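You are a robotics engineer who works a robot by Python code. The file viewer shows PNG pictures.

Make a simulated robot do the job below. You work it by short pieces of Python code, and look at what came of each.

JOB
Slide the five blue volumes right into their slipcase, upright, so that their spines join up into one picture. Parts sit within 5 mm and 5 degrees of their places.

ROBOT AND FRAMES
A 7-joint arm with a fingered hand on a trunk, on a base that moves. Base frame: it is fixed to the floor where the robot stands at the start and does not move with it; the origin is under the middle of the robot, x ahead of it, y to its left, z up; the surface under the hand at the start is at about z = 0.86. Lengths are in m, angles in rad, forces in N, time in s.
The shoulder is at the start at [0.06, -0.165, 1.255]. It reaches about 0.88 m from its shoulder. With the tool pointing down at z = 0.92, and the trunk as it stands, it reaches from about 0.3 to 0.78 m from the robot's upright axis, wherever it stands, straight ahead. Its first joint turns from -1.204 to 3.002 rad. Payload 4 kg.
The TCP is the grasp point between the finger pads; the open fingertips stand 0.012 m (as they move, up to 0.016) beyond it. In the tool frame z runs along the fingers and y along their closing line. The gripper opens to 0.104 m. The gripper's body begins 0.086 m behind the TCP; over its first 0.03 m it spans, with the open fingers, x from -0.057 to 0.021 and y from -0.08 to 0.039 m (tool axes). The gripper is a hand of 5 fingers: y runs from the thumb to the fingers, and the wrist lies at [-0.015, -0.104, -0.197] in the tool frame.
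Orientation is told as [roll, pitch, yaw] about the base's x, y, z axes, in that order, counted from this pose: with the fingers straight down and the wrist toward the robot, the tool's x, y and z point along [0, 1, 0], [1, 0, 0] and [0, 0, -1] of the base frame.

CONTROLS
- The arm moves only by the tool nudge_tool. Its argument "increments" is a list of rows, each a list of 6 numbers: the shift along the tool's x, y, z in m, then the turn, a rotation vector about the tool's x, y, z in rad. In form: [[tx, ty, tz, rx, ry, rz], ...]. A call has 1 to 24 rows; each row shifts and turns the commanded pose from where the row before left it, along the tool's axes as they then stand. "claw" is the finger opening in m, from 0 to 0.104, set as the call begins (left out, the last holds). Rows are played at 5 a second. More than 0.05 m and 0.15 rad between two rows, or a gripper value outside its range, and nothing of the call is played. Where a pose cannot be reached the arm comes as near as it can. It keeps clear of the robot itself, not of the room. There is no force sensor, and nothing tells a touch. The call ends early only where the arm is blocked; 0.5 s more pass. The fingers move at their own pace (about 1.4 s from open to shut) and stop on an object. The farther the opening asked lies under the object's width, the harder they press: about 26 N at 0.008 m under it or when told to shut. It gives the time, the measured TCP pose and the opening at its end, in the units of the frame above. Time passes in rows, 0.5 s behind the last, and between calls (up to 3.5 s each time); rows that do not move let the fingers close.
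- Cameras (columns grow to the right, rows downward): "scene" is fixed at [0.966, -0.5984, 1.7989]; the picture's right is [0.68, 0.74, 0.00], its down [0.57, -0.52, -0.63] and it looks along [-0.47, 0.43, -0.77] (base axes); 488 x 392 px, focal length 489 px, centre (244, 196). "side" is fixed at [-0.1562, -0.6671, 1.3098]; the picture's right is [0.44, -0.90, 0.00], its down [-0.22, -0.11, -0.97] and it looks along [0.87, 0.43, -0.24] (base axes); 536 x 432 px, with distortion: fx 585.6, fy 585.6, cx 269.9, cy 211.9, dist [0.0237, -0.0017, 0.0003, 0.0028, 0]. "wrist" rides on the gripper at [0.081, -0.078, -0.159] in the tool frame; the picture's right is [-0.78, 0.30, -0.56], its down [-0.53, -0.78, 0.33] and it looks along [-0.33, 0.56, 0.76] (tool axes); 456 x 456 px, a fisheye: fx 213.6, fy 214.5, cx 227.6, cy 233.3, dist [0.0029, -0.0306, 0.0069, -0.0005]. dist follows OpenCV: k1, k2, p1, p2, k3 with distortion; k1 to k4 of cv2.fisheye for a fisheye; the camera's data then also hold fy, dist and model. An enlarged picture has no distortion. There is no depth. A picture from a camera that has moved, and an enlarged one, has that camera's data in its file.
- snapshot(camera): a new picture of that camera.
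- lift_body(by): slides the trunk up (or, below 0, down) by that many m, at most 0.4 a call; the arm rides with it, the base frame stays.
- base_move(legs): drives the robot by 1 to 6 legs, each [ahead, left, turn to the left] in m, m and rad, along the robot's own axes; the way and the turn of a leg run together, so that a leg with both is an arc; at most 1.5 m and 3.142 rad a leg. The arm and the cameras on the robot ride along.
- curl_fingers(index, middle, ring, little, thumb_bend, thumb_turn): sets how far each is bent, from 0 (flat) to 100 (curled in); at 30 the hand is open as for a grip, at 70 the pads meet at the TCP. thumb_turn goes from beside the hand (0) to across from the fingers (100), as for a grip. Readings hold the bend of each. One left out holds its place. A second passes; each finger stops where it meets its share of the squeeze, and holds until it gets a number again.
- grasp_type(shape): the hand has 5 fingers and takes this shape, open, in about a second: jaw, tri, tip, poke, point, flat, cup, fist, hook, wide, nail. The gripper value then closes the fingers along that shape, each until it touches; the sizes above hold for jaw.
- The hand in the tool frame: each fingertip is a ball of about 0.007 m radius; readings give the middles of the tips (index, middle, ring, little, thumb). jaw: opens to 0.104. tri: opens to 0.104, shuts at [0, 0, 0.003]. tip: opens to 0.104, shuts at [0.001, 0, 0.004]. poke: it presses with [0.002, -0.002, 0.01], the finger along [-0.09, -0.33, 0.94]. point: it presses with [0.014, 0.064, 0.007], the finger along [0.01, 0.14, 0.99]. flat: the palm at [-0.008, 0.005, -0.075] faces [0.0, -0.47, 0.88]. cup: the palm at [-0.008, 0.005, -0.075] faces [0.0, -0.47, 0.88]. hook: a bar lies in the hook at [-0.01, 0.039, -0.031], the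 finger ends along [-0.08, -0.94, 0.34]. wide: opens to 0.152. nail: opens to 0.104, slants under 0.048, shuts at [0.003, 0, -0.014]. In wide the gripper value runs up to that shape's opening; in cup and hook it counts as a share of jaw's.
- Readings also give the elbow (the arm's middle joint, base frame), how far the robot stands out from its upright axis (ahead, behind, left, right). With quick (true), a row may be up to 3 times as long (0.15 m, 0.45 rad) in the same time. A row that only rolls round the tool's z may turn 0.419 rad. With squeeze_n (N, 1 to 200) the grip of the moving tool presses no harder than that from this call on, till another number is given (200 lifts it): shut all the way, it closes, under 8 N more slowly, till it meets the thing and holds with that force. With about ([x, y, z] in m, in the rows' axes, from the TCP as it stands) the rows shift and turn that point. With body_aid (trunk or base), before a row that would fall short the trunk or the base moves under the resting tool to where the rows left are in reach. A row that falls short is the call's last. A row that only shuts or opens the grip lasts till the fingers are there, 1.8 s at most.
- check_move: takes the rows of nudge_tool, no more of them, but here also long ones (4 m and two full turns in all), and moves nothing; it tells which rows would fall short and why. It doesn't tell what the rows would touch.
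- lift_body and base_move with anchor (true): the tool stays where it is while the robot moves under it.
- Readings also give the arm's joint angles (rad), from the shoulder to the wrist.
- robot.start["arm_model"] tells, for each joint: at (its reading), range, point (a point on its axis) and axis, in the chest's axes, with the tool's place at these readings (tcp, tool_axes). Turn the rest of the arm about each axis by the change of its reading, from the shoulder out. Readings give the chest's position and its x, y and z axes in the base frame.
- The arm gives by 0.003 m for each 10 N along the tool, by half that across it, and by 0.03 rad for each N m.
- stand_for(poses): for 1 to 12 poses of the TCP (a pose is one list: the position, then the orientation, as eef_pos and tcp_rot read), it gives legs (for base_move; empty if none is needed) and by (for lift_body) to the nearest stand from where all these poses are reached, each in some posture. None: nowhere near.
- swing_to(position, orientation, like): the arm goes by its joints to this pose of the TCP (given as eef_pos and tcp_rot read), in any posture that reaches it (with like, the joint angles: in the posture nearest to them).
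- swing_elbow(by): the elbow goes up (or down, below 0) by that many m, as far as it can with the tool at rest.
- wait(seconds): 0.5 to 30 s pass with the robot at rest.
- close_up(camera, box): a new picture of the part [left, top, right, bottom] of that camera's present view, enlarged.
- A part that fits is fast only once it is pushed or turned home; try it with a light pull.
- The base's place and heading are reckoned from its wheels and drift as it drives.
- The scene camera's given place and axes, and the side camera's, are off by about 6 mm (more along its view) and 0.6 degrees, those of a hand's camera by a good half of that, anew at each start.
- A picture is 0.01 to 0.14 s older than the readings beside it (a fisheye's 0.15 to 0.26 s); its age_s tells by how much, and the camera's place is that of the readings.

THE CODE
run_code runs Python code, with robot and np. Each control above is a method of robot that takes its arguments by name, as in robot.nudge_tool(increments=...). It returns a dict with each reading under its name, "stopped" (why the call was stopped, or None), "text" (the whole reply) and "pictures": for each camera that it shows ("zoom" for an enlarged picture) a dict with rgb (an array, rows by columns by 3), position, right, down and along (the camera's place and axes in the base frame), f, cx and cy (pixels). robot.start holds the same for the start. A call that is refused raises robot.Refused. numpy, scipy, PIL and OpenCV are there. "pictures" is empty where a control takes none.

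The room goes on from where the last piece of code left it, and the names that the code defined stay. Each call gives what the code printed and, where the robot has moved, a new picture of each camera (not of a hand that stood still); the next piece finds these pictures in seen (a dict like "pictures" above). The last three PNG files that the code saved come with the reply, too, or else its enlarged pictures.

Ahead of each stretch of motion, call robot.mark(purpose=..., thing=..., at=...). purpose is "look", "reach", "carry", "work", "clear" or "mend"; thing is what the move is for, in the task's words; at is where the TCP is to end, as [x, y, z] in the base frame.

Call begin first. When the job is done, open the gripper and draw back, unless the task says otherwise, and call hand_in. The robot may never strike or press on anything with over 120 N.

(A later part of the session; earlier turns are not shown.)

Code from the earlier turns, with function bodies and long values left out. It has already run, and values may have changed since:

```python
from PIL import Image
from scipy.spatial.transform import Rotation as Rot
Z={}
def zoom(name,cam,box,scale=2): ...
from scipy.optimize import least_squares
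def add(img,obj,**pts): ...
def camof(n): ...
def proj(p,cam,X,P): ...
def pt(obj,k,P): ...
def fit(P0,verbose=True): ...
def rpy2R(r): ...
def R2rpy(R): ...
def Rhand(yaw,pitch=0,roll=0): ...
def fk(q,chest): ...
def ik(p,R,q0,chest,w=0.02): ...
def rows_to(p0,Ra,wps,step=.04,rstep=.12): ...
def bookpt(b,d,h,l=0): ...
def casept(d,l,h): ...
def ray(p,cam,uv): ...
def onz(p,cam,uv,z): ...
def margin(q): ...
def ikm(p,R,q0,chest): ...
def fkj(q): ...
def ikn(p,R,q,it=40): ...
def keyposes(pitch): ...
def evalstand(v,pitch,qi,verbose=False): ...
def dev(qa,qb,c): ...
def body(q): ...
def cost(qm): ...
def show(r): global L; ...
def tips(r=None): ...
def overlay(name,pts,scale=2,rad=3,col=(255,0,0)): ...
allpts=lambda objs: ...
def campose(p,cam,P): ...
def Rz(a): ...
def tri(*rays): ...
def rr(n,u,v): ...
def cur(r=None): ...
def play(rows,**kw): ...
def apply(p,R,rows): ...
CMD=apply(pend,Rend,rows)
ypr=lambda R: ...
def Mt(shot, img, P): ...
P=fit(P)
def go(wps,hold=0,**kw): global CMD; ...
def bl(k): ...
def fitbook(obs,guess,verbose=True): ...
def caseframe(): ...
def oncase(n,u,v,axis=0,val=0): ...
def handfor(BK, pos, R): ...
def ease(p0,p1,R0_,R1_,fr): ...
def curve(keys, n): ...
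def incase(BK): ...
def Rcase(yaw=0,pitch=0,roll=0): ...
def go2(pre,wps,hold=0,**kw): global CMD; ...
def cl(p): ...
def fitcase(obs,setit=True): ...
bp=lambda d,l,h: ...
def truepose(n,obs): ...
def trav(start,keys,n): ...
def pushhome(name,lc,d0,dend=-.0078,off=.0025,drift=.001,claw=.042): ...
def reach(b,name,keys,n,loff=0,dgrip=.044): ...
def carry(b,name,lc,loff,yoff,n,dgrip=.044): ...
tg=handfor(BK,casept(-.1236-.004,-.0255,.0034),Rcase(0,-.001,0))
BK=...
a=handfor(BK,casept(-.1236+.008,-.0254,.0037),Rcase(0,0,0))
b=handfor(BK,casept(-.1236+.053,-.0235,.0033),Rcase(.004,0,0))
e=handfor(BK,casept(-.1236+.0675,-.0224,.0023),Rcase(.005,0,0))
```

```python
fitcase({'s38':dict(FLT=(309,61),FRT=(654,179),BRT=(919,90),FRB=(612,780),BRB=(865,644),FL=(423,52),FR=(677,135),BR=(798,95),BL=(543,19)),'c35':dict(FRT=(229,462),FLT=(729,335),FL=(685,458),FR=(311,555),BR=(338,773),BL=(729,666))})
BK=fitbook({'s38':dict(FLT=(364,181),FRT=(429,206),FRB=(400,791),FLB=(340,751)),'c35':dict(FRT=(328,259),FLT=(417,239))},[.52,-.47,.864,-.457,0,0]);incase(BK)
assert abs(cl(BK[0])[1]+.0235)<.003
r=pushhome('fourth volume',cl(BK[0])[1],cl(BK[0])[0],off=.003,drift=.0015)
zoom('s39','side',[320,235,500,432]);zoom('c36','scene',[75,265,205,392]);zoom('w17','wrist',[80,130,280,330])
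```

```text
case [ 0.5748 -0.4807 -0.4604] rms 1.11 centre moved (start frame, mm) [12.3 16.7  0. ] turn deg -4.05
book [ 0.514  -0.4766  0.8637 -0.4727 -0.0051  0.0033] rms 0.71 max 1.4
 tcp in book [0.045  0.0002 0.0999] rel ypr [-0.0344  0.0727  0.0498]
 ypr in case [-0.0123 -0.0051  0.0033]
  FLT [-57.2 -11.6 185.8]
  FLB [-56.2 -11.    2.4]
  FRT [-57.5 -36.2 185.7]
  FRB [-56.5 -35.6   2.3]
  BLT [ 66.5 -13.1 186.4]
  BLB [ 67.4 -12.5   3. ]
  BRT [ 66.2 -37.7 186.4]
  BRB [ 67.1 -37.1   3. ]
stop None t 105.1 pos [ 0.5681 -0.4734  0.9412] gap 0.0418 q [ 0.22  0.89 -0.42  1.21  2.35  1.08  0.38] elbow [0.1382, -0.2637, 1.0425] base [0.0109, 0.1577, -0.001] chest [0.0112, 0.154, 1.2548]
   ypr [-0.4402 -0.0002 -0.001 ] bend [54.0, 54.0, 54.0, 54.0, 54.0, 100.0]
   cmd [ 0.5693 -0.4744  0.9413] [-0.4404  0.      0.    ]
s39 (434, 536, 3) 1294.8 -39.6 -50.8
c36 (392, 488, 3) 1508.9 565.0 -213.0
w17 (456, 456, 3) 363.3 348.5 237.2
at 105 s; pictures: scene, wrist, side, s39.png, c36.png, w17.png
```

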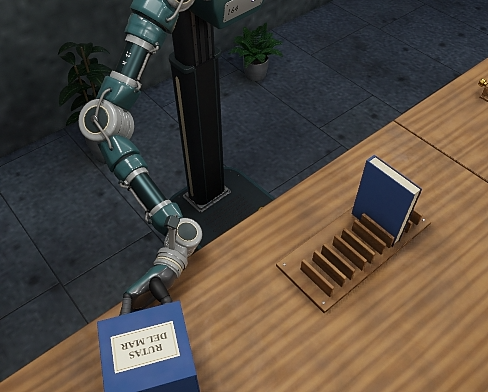

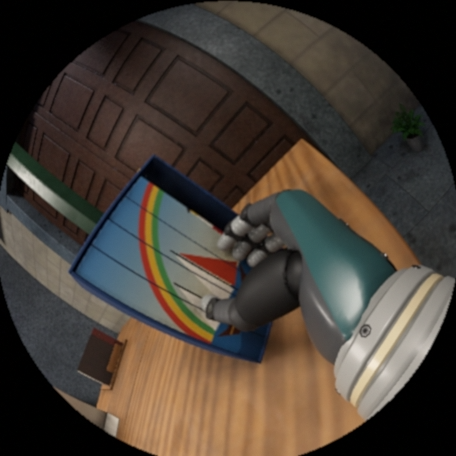

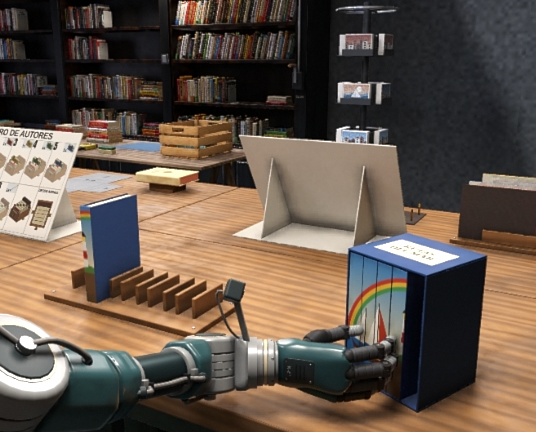

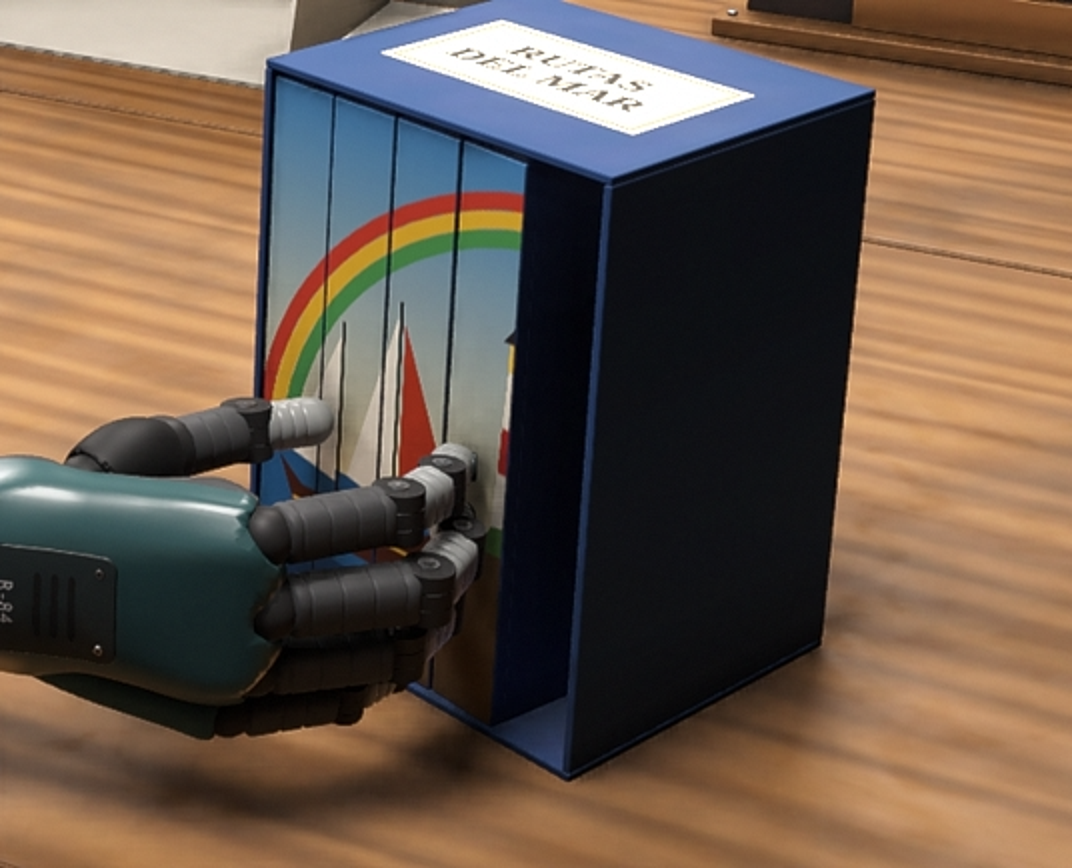

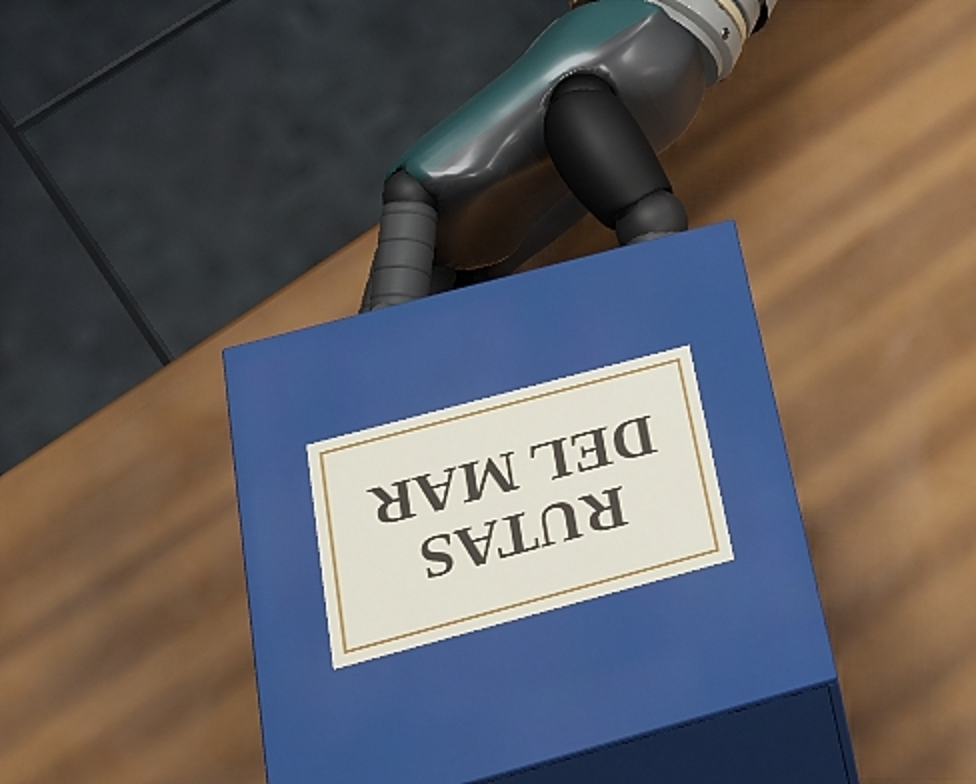

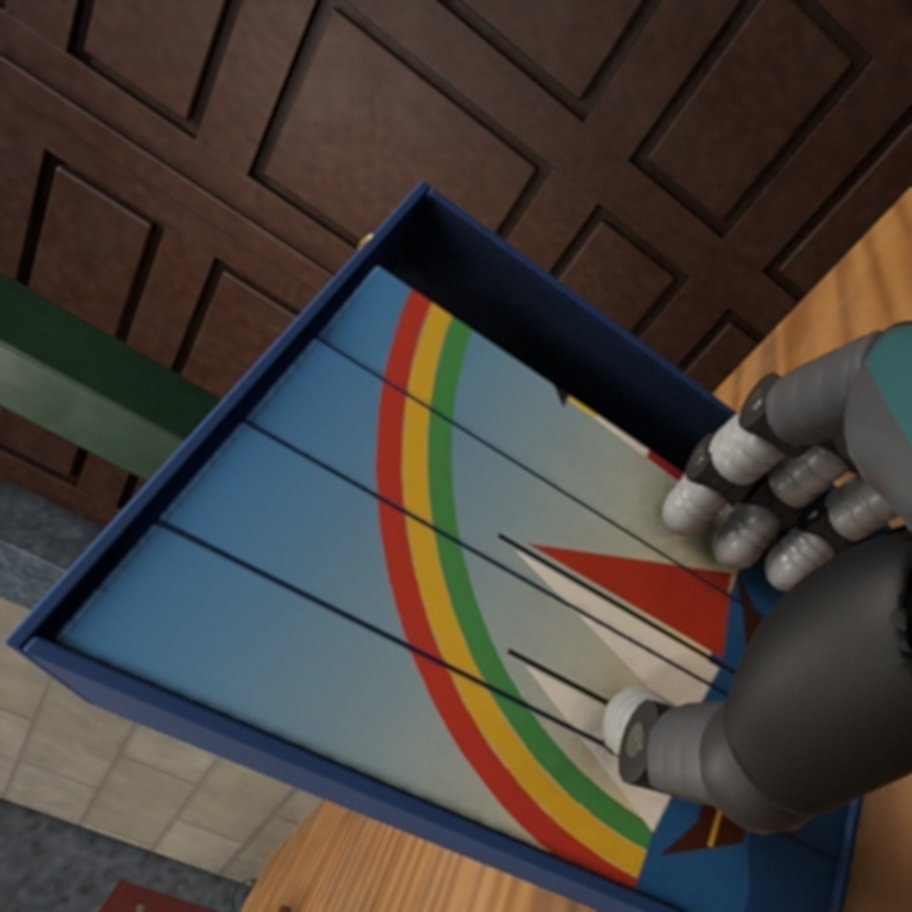

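```python
fitcase({'s39':dict(FLT=(265,61),FRT=(610,179),BRT=(875,90),FRB=(568,781),BRB=(821,644),FL=(379,52),FR=(633,135),BR=(755,95),BL=(499,19)),'c36':dict(FRT=(222,350),FLT=(735,219),BLT=(837,678),FL=(689,345),FR=(306,445),BR=(333,669),BL=(734,559))})
print(oncase('s39',491,725,2,.003).round(4),oncase('s39',565,694,2,.003).round(4),oncase('s39',528,163,0,.003).round(4),oncase('s39',605,187,0,0).round(4))
r=reach('B','fifth volume (lighthouse)',[(np.array([.542,-.25,.964]),Rhand(-.27))],17)
zoom('c37','scene',[310,115,450,265]);overlay('c37',allpts('B'))
zoom('s40','side',[335,235,500,425]);zoom('s41','side',[385,360,445,420])
```

```text
case [ 0.5748 -0.4808 -0.4614] rms 1.23 centre moved (start frame, mm) [12.3 16.6  0. ] turn deg -4.11
[ 0.0015 -0.0373  0.003 ] [ 0.0338 -0.0396  0.003 ] [ 0.003  -0.0365  0.1854] [ 0.     -0.0663  0.1875]
[[0.561, -0.468, 0.943], [0.543, -0.453, 0.948], [0.541, -0.423, 0.953], [0.541, -0.384, 0.956], [0.542, -0.342, 0.959], [0.542, -0.299, 0.962], [0.542, -0.257, 0.964], [0.542, -0.216, 0.965], [0.543, -0.175, 0.967], [0.544, -0.134, 0.969], [0.545, -0.093, 0.97], [0.547, -0.052, 0.971], [0.549, -0.012, 0.972], [0.552, 0.027, 0.972], [0.561, 0.066, 0.972], [0.578, 0.079, 0.972], [0.595, 0.08, 0.972], [0.645, 0.077, 0.972], [0.659, 0.076, 0.972]]
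every row is in reach
fingerti
stop None t 110.5 pos [0.6597 0.0773 0.9732] gap 0.0418 q [ 0.47  0.12 -0.84  1.4   2.    1.49 -0.06] elbow [0.2354, -0.0304, 0.9575] base [0.0109, 0.1577, -0.001] chest [0.0121, 0.1575, 1.2551]
   ypr [-0.0532  0.0028  0.002 ] bend [54.0, 54.0, 54.0, 54.0, 54.0, 100.0]
   cmd [0.6592 0.0764 0.9724] [-0.0494  0.      0.    ]
stop None t 112.0 pos [0.6589 0.0765 0.9728] gap 0.0188 q [ 0.47  0.12 -0.84  1.39  1.99  1.49 -0.07] elbow [0.2354, -0.0304, 0.9575] base [0.0109, 0.1577, -0.001] chest [0.0123, 0.157, 1.2551]
   ypr [-0.0542  0.0048 -0.004 ] bend [63.0, 63.0, 63.0, 65.0, 61.0, 100.0]
   cmd [0.6592 0.0764 0.9724] [-0.0494  0.      0.    ]
[[0.006, 0.0165, 0.004], [-0.0112, 0.0171, 0.0041], [-0.0286, 0.0174, 0.0002], [-0.0417, 0.0169, -0.0126], [0.0014, -0.0181, 0.003]]
c37 (392, 488, 3) 1277.5 -111.4 211.7
s40 (434, 536, 3) 1342.2 -68.1 -52.6
s41 (434, 536, 3) 4253.6 -778.7 -1069.8
at 112 s; pictures: scene, wrist, side, c37.png, s40.png, s41.png
```

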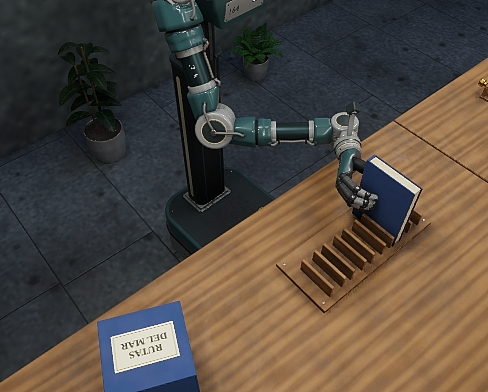

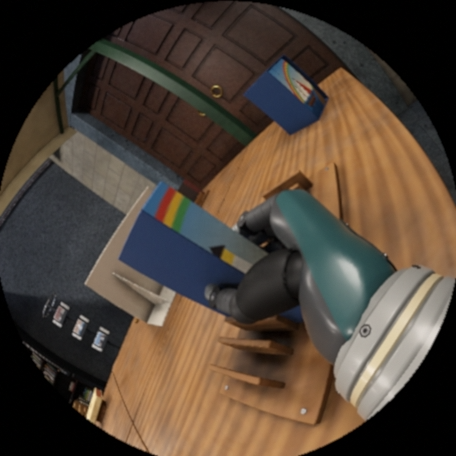

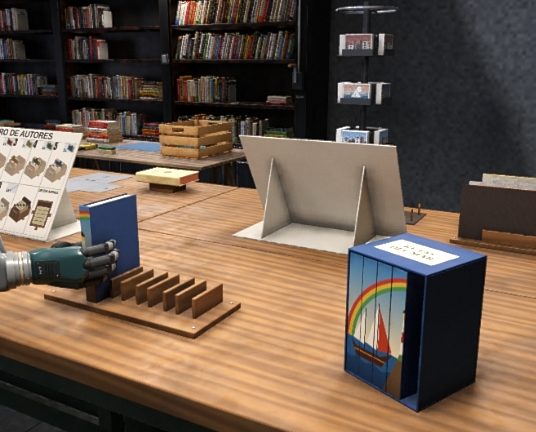

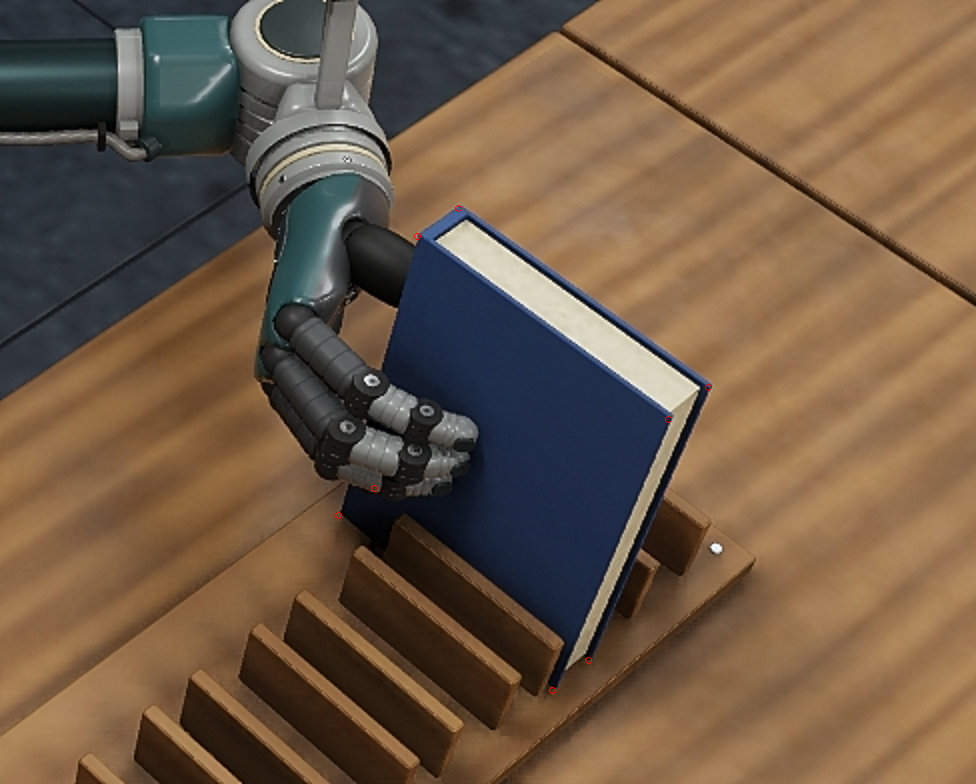

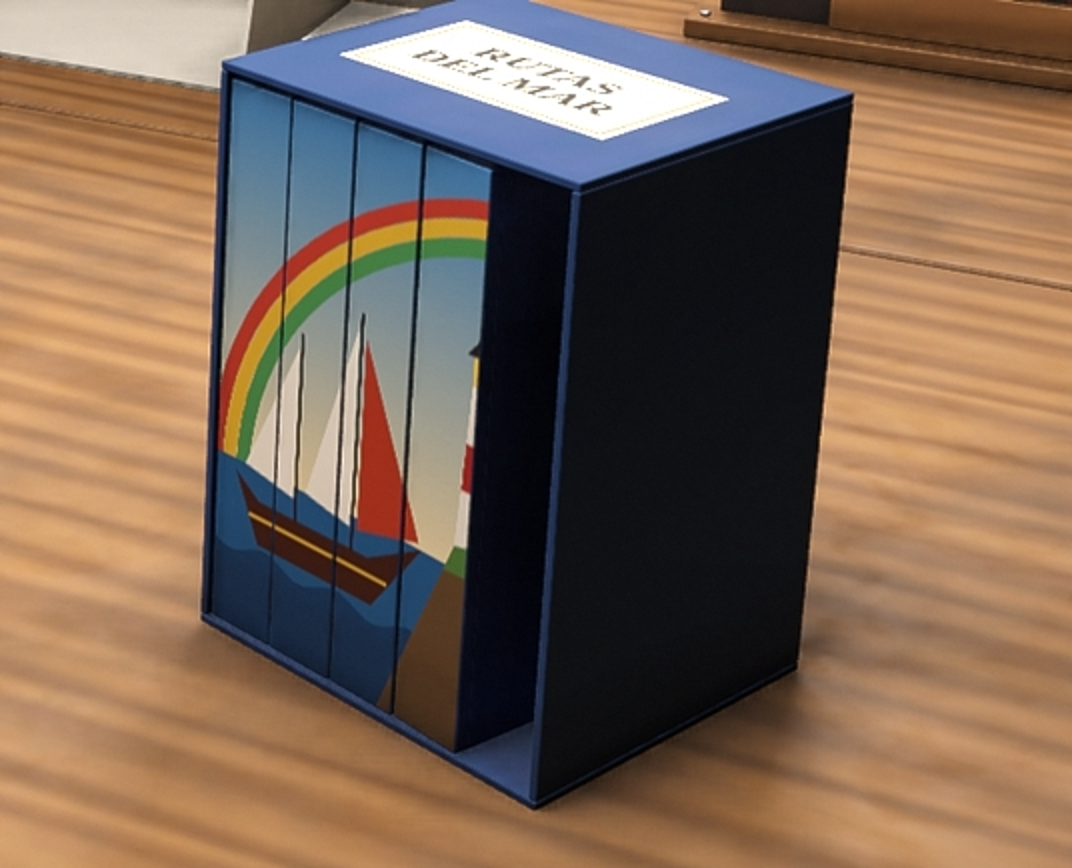

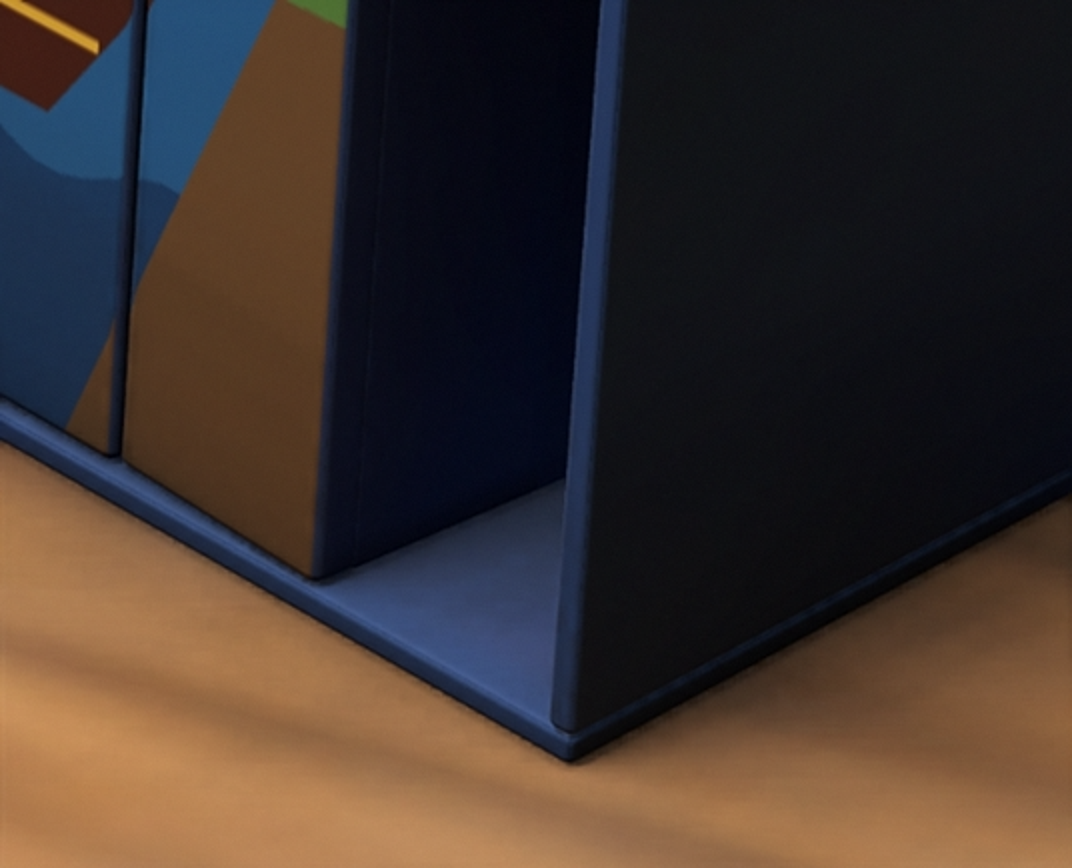

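```python
print([oncase('s41',u,v,2,.0028).round(4) for u,v in[(314,582),(360,563),(562,478),(551,720),(120,459)]])
r=carry('B','fifth volume (lighthouse)',-.0514,0,.012,17);print(r['fingertips'])
zoom('s42','side',[300,235,480,432]);zoom('c38','scene',[45,235,165,355]);zoom('w18','wrist',[70,160,300,400])
```

```text
[array([ 0.0008, -0.0376,  0.0028]), array([ 0.0068, -0.0381,  0.0028]), array([ 0.0338, -0.04  ,  0.0028]), array([ 0.0004, -0.0658,  0.0028]), array([ 0.0026, -0.0122,  0.0028])]
24 every row is in reach
fingertips at the 
stop None t 117.8 pos [ 0.4669 -0.4877  0.9696] gap 0.0166 q [-0.19  1.14 -0.34  1.5   2.42  1.28  0.57] elbow [0.0618, -0.3117, 1.1031] base [0.0109, 0.1577, -0.001] chest [0.0105, 0.155, 1.2554]
   ypr [-0.448  -0.0571 -0.0561] bend [63.0, 63.0, 64.0, 66.0, 61.0, 100.0]
   cmd [ 0.4681 -0.4874  0.9688] [-0.4494 -0.065  -0.055 ]
[[0.0048, 0.0159, 0.0043], [-0.0111, 0.0159, 0.0045], [-0.0262, 0.015, -0.0003], [-0.0425, 0.0143, -0.0122], [0.0002, -0.0183, 0.0025]]
s42 (434, 536, 3) 1294.8 4.1 -50.9
c38 (392, 488, 3) 1596.9 698.1 -127.4
w18 (456, 456, 3) 240.5 337.1 108.5
at 118 s; pictures: scene, wrist, side, s42.png, c38.png, w18.png
```

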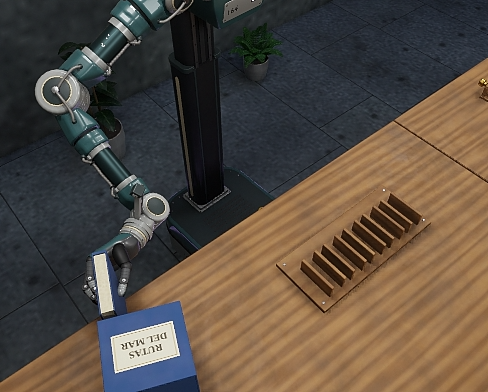

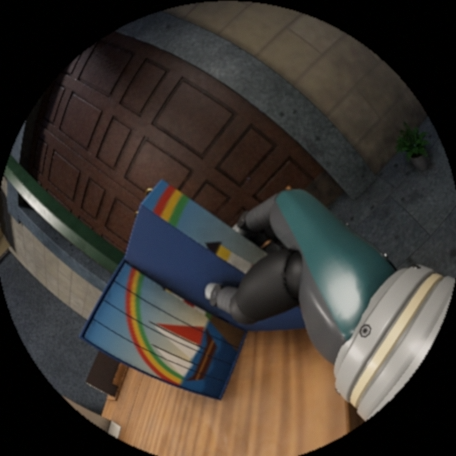

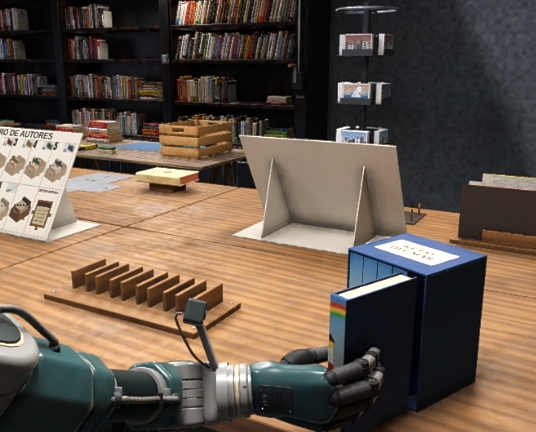

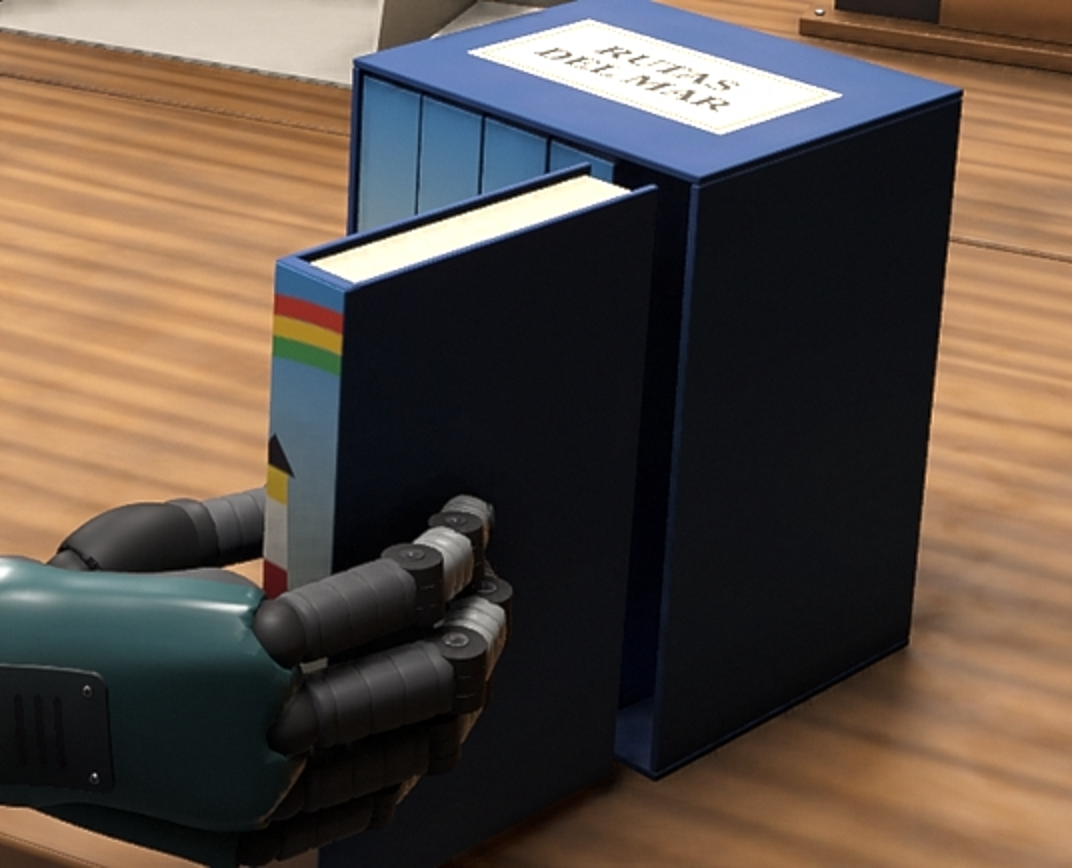

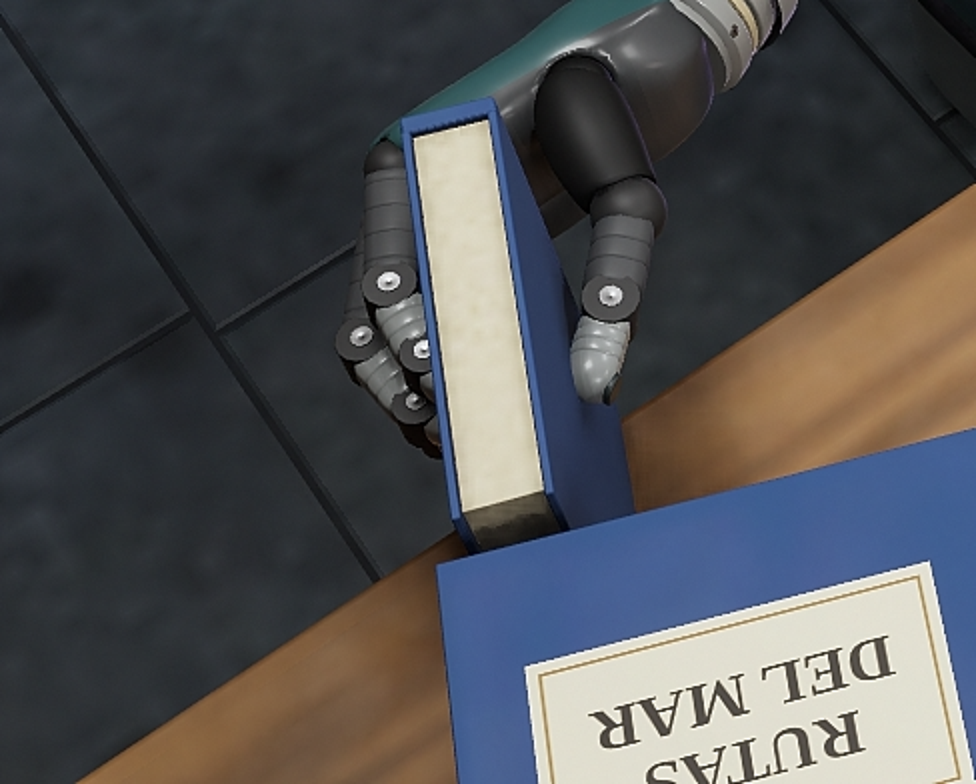

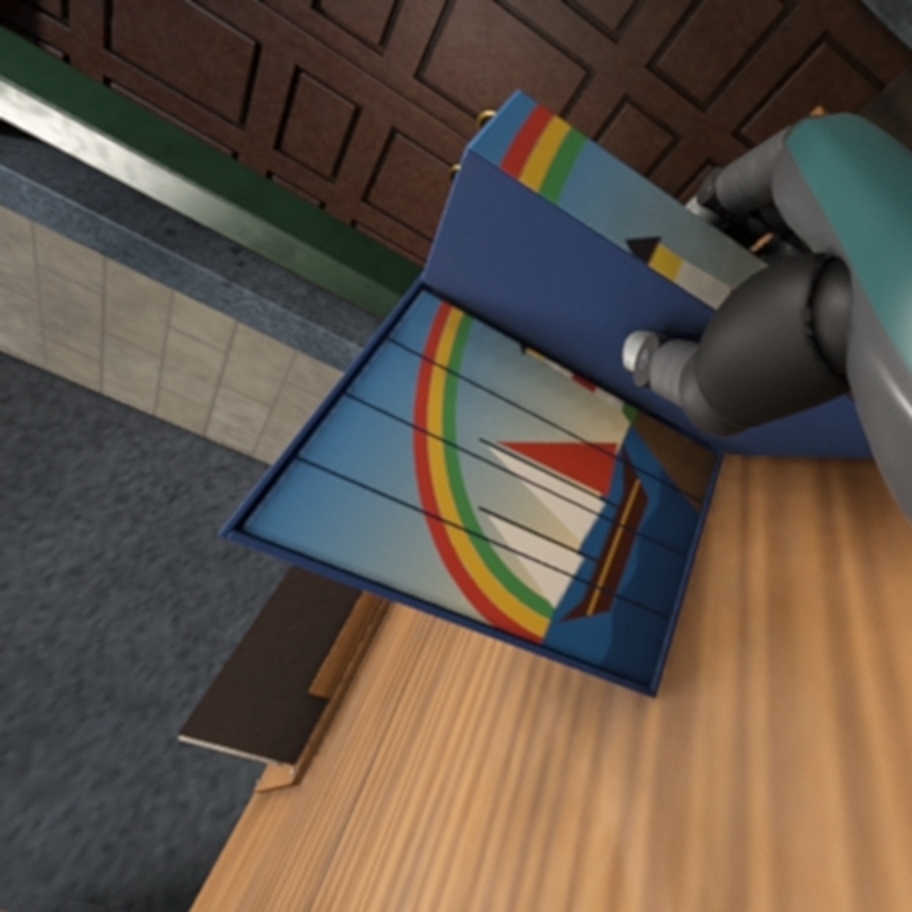

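```python
def bright(n,g=.5):
    a=(255*(Z[n]['rgb']/255.)**g).astype(np.uint8);im=Image.fromarray(a);im.resize((im.width*2,im.height*2),Image.BICUBIC).save(n+'.png')
zoom('s43','side',[335,352,435,432]);bright('s43')
```

```text
s43 (434, 536, 3) 3154.4 -347.8 -748.9
at 118 s; pictures: s43.png
```

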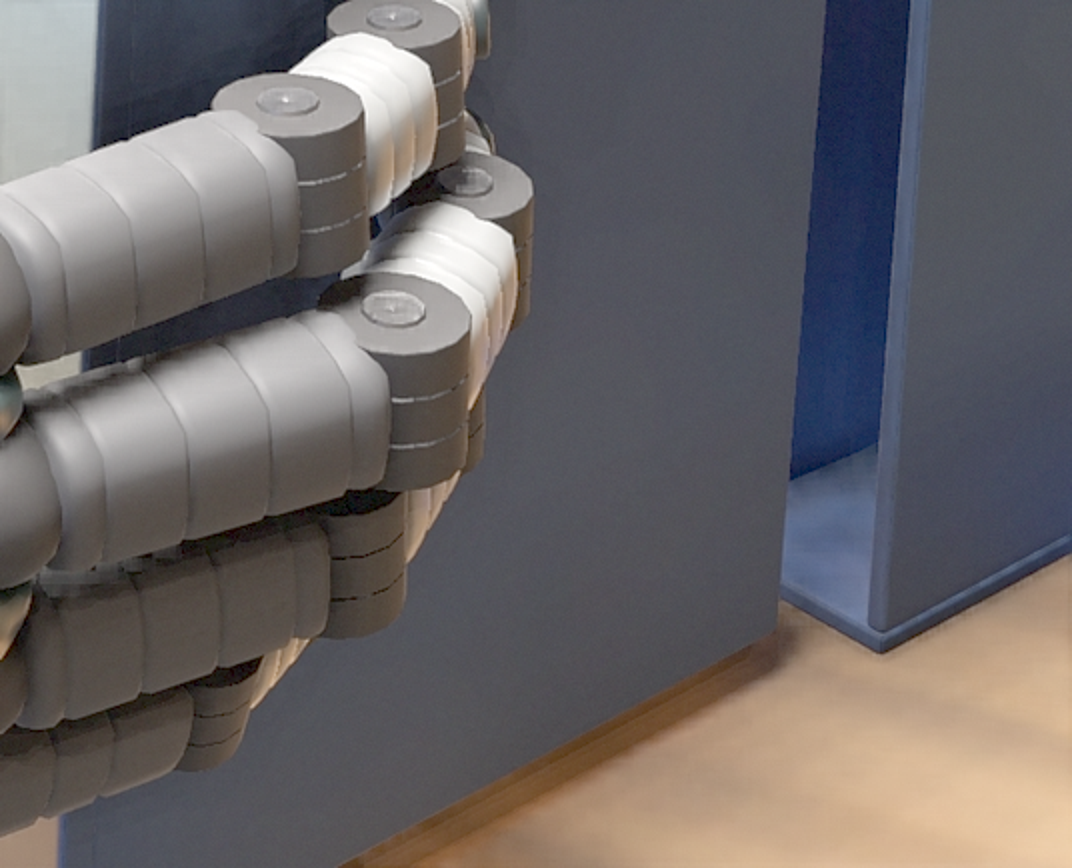

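```python
def fitbook2(obs,lines,guess):
    def res(v):
        R=Rot.from_euler('ZYX',v[3:]).as_matrix();pr=lambda n,k:proj(Z[n],camof(n),v[:3]+R@bl(k),P)*2
        out=[(pr(n,k)-uv)*min(1,1800/Z[n]['f']) for n,d in obs.items() for k,uv in d.items()]
        for n,a,b,uv in lines:
            A,B=pr(n,a),pr(n,b);t=(B-A)/np.linalg.norm(B-A);w=np.array(uv)-A;out.append([(t[0]*w[1]-t[1]*w[0])*min(1,1800/Z[n]['f'])])
        return np.concatenate(out)
    s=least_squares(res,guess,x_scale=.01,loss='soft_l1',f_scale=2);v=s.x;R=Rot.from_euler('ZYX',v[3:]).as_matrix()
    print('book',v.round(4),'res',s.fun.round(1));print(' tcp in book',(R.T@(CMD[0]-v[:3])).round(4),'rel ypr',Rot.from_matrix(Rhand(0)@CMD[1].T@R).as_euler('ZYX').round(4))
    return v[:3],R
BK=fitbook2({'s42':dict(FLT=(276,261),FRT=(347,291),BLT=(589,163),BRT=(656,187)),'s43':dict(BRB=(776,631)),'c38':dict(FRT=(400,118),FLT=(493,97),BRT=(453,519),BLT=(554,492))},[('s43','FRT','FRB',(58,860)),('s43','FRB','BRB',(338,867)),('c38','FLB','BLB',(634,508)),('c38','FLB','BLB',(623,425))],[.43,-.46,.866,-.46,0,0]);incase(BK)
tg=handfor(BK,casept(-.1236-.004,-.0517,.0034),Rcase(0,-.001,0));print(tg[0]-CMD[0],ypr(tg[1]))
assert np.linalg.norm(tg[0]-CMD[0])<.02
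r=go(ease(CMD[0],tg[0],CMD[1],tg[1],[.55,1]))
zoom('s44','side',[300,235,480,432]);zoom('c39','scene',[45,235,165,355]);zoom('s45','side',[335,352,435,432]);bright('s45')
```

```text
book [ 0.4285 -0.4665  0.868  -0.4459  0.0066  0.0044] res [-1.1  0.  -3.4 -0.2 -2.5  0.4  0.2  0.5 -0.7 -1.1  1.3  2.9 -1.5  1.8 -0.1  0.4 -2.8  1.  -0.2  1.8 -1.6 -4.6]
 tcp in book [ 0.0442 -0.0014  0.1011] rel ypr [0.0075 0.0713 0.0597]
 ypr in case [0.0155 0.0066 0.0044]
  FLT [-136.4  -40.8  190.1]
  FLB [-137.6  -40.     6.7]
  FRT [-136.   -65.4  190. ]
  FRB [-137.3  -64.6    6.6]
  BLT [-12.8 -38.9 189.3]
  BLB [-14.  -38.1   5.9]
  BRT [-12.4 -63.5 189.2]
  BRB [-13.6 -62.7   5.8]
[ 0.00826257 -0.00371773 -0.00291356] [-0.46466007 -0.07261647 -0.05936037]
stop None t 118.7 pos [ 0.4755 -0.4908  0.9668] gap 0.0166 q [-0.13  1.1  -0.35  1.46  2.39  1.27  0.55] elbow [0.0664, -0.3052, 1.0943] base [0.0109, 0.1577, -0.001] chest [0.0106, 0.155, 1.2554]
   ypr [-0.461  -0.0691 -0.0611] bend [63.0, 63.0, 64.0, 66.0, 61.0, 100.0]
   cmd [ 0.4764 -0.4911  0.9659] [-0.4647 -0.0726 -0.0594]
s44 (434, 536, 3) 1294.8 4.1 -50.9
c39 (392, 488, 3) 1596.9 698.1 -127.4
s45 (434, 536, 3) 3154.4 -347.8 -748.9
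at 119 s; pictures: scene, wrist, side, s44.png, c39.png, s45.png
```

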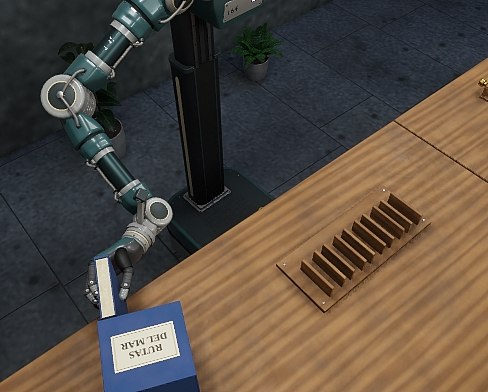

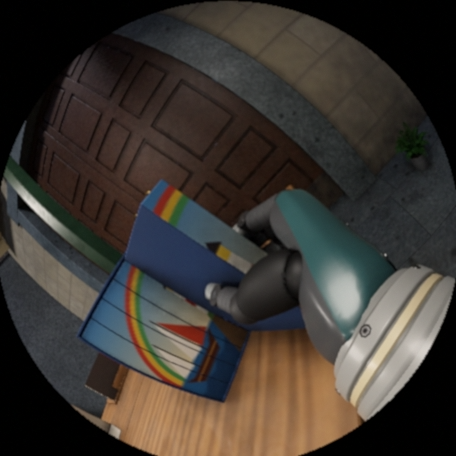

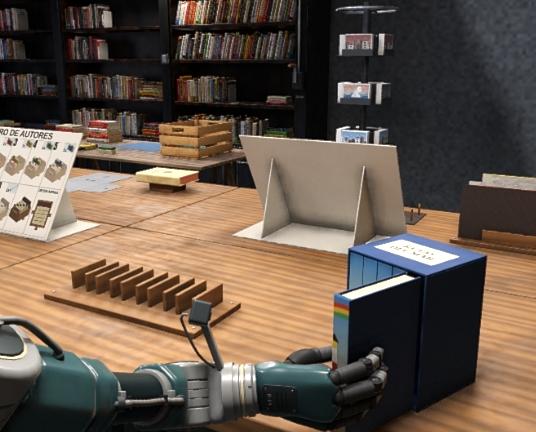

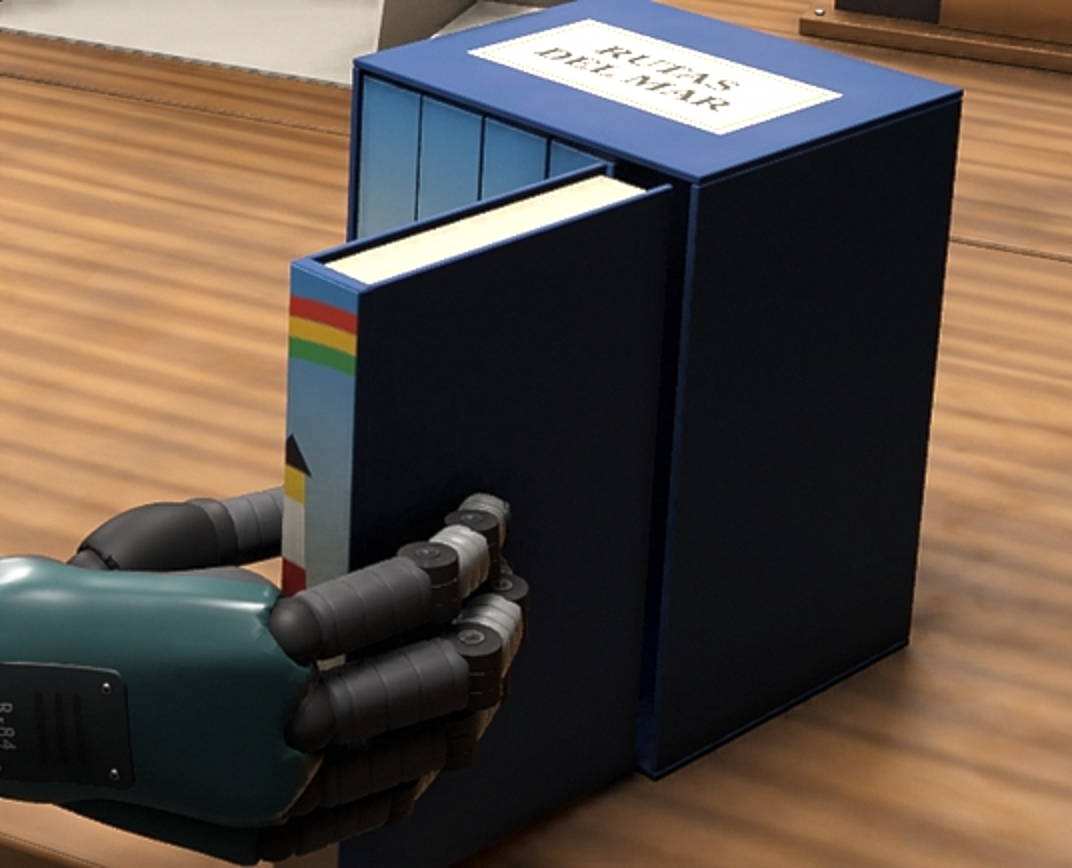

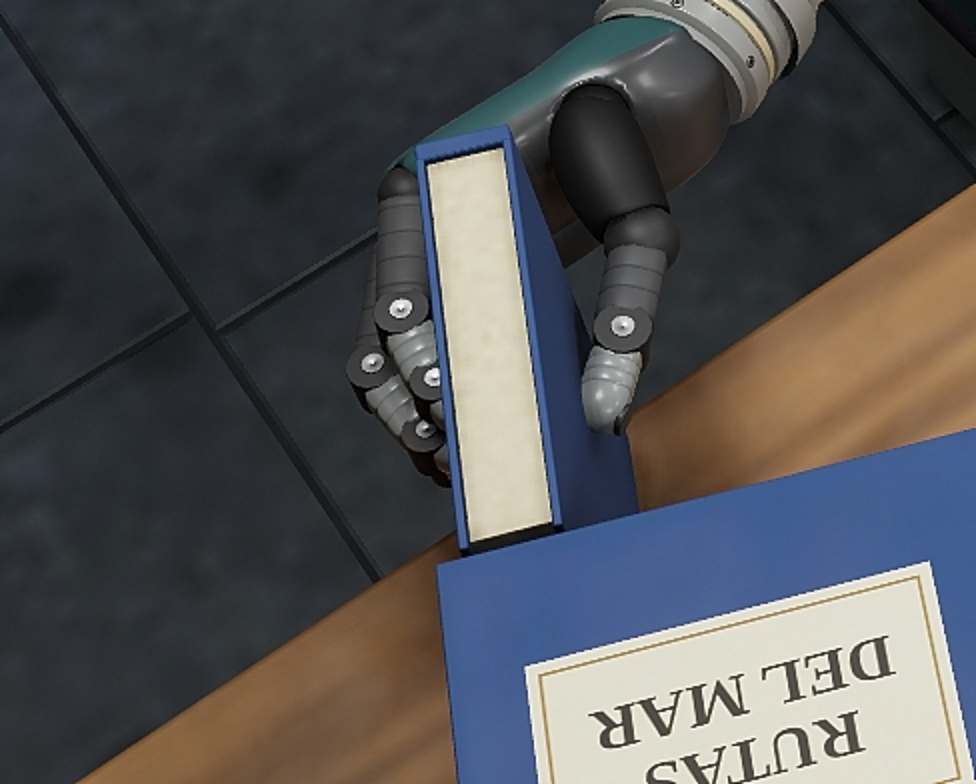

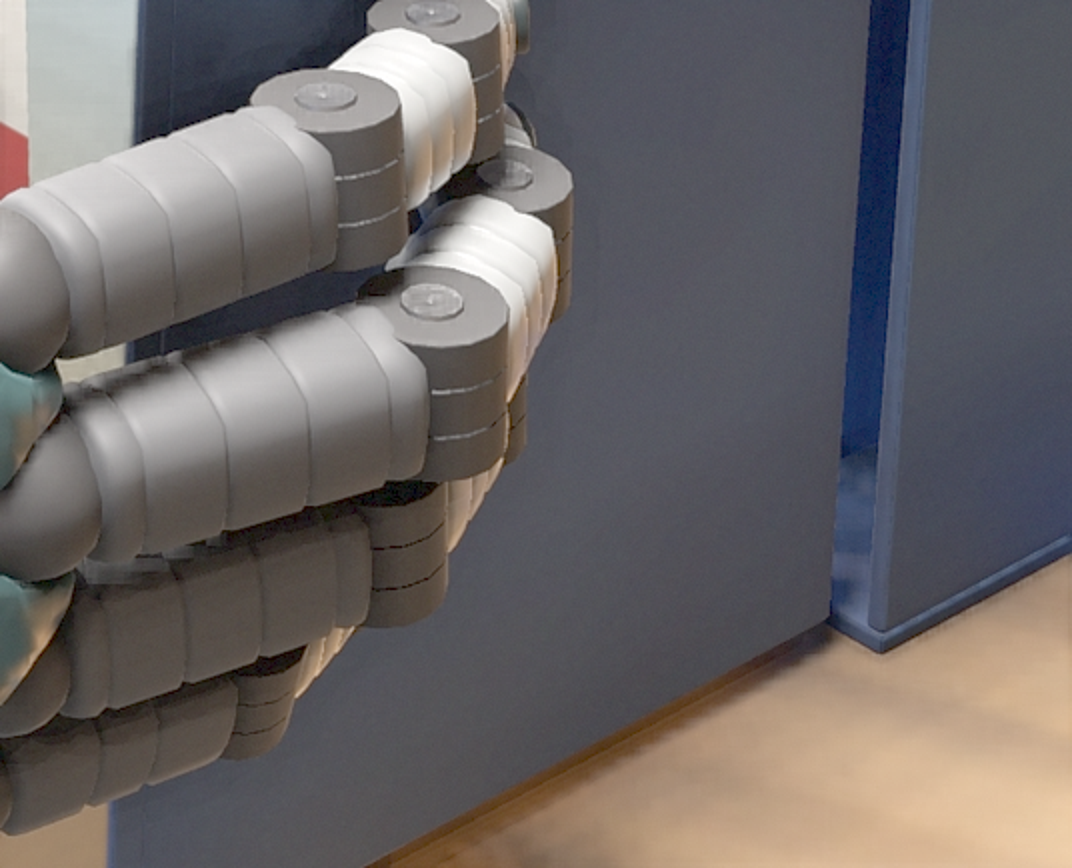

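```python
BK=fitbook2({'s44':dict(FLT=(291,263),FRT=(361,292),BLT=(605,163),BRT=(672,187)),'s45':dict(BRB=(829,616)),'c39':dict(FRT=(415,146),FLT=(508,125),BRT=(461,553),BLT=(563,527))},[('s45','FRT','FRB',(108,860)),('s45','FRB','BRB',(366,867)),('c39','FLB','BLB',(639,508)),('c39','FLB','BLB',(629,440))],[.43,-.46,.866,-.46,0,0]);incase(BK)
print(proj(Z['c39'],'scene',pt('case','FRT',P),P)*2-(436,565),proj(Z['s45'],'side',pt('case','FRB',P),P)*2-(881,654),proj(Z['s44'],'side',pt('case','FRT',P),P)*2-(696,179))
```

```text
book [ 0.4385 -0.4694  0.8646 -0.4613 -0.0031 -0.0004] res [ 0.7 -0.4 -2.  -0.1 -1.3  0.7  0.4  0.5 -0.6  0.1  1.8  3.7 -0.6  3.7  0.3 -1.2 -2.8 -0.4  0.3  2.8 -1.2 -1.4]
 tcp in book [ 0.0439 -0.0027  0.1012] rel ypr [0.0075 0.0692 0.0593]
 ypr in case [ 0.0001 -0.0031 -0.0004]
  FLT [-127.7  -38.1  186.7]
  FLB [-127.2  -38.1    3.3]
  FRT [-127.7  -62.7  186.7]
  FRB [-127.2  -62.8    3.3]
  BLT [ -4.1 -38.  187.1]
  BLB [ -3.5 -38.1   3.7]
  BRT [ -4.1 -62.7 187.1]
  BRB [ -3.5 -62.7   3.7]
[ 0.96207934 -0.14995997] [-0.97200327 -1.07478107] [ 2.52677198 -2.9620062 ]
at 119 s; pictures: none, as the robot has not moved
```

```python
robot.mark(purpose='carry',thing='fifth volume into the slipcase',at=casept(-.013,-.054,.103).tolist())
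a=handfor(BK,casept(-.1236-.002,-.0518,.0038),Rcase(0,-.001,0))
b=handfor(BK,casept(-.1236+.014,-.052,.0038),Rcase(0,-.001,0))
r=go([(a[0],a[1],.005),(b[0],b[1],.0042)])
zoom('s46','side',[300,235,480,432]);zoom('c40','scene',[45,235,165,355]);zoom('s47','side',[335,352,435,432]);bright('s47')
```

```text
stop None t 119.9 pos [ 0.4911 -0.4992  0.9667] gap 0.0166 q [-0.06  1.09 -0.39  1.39  2.38  1.23  0.55] elbow [0.0797, -0.3017, 1.0892] base [0.0109, 0.1577, -0.001] chest [0.012, 0.1531, 1.2561]
   ypr [-0.461  -0.0691 -0.0611] bend [63.0, 63.0, 64.0, 67.0, 61.0, 100.0]
   cmd [ 0.4916 -0.5005  0.9663] [-0.4648 -0.0705 -0.0589]
s46 (434, 536, 3) 1294.8 4.1 -50.9
c40 (392, 488, 3) 1596.9 698.1 -127.4
s47 (434, 536, 3) 3154.4 -347.8 -748.9
at 120 s; pictures: scene, wrist, side, s46.png, c40.png, s47.png
```

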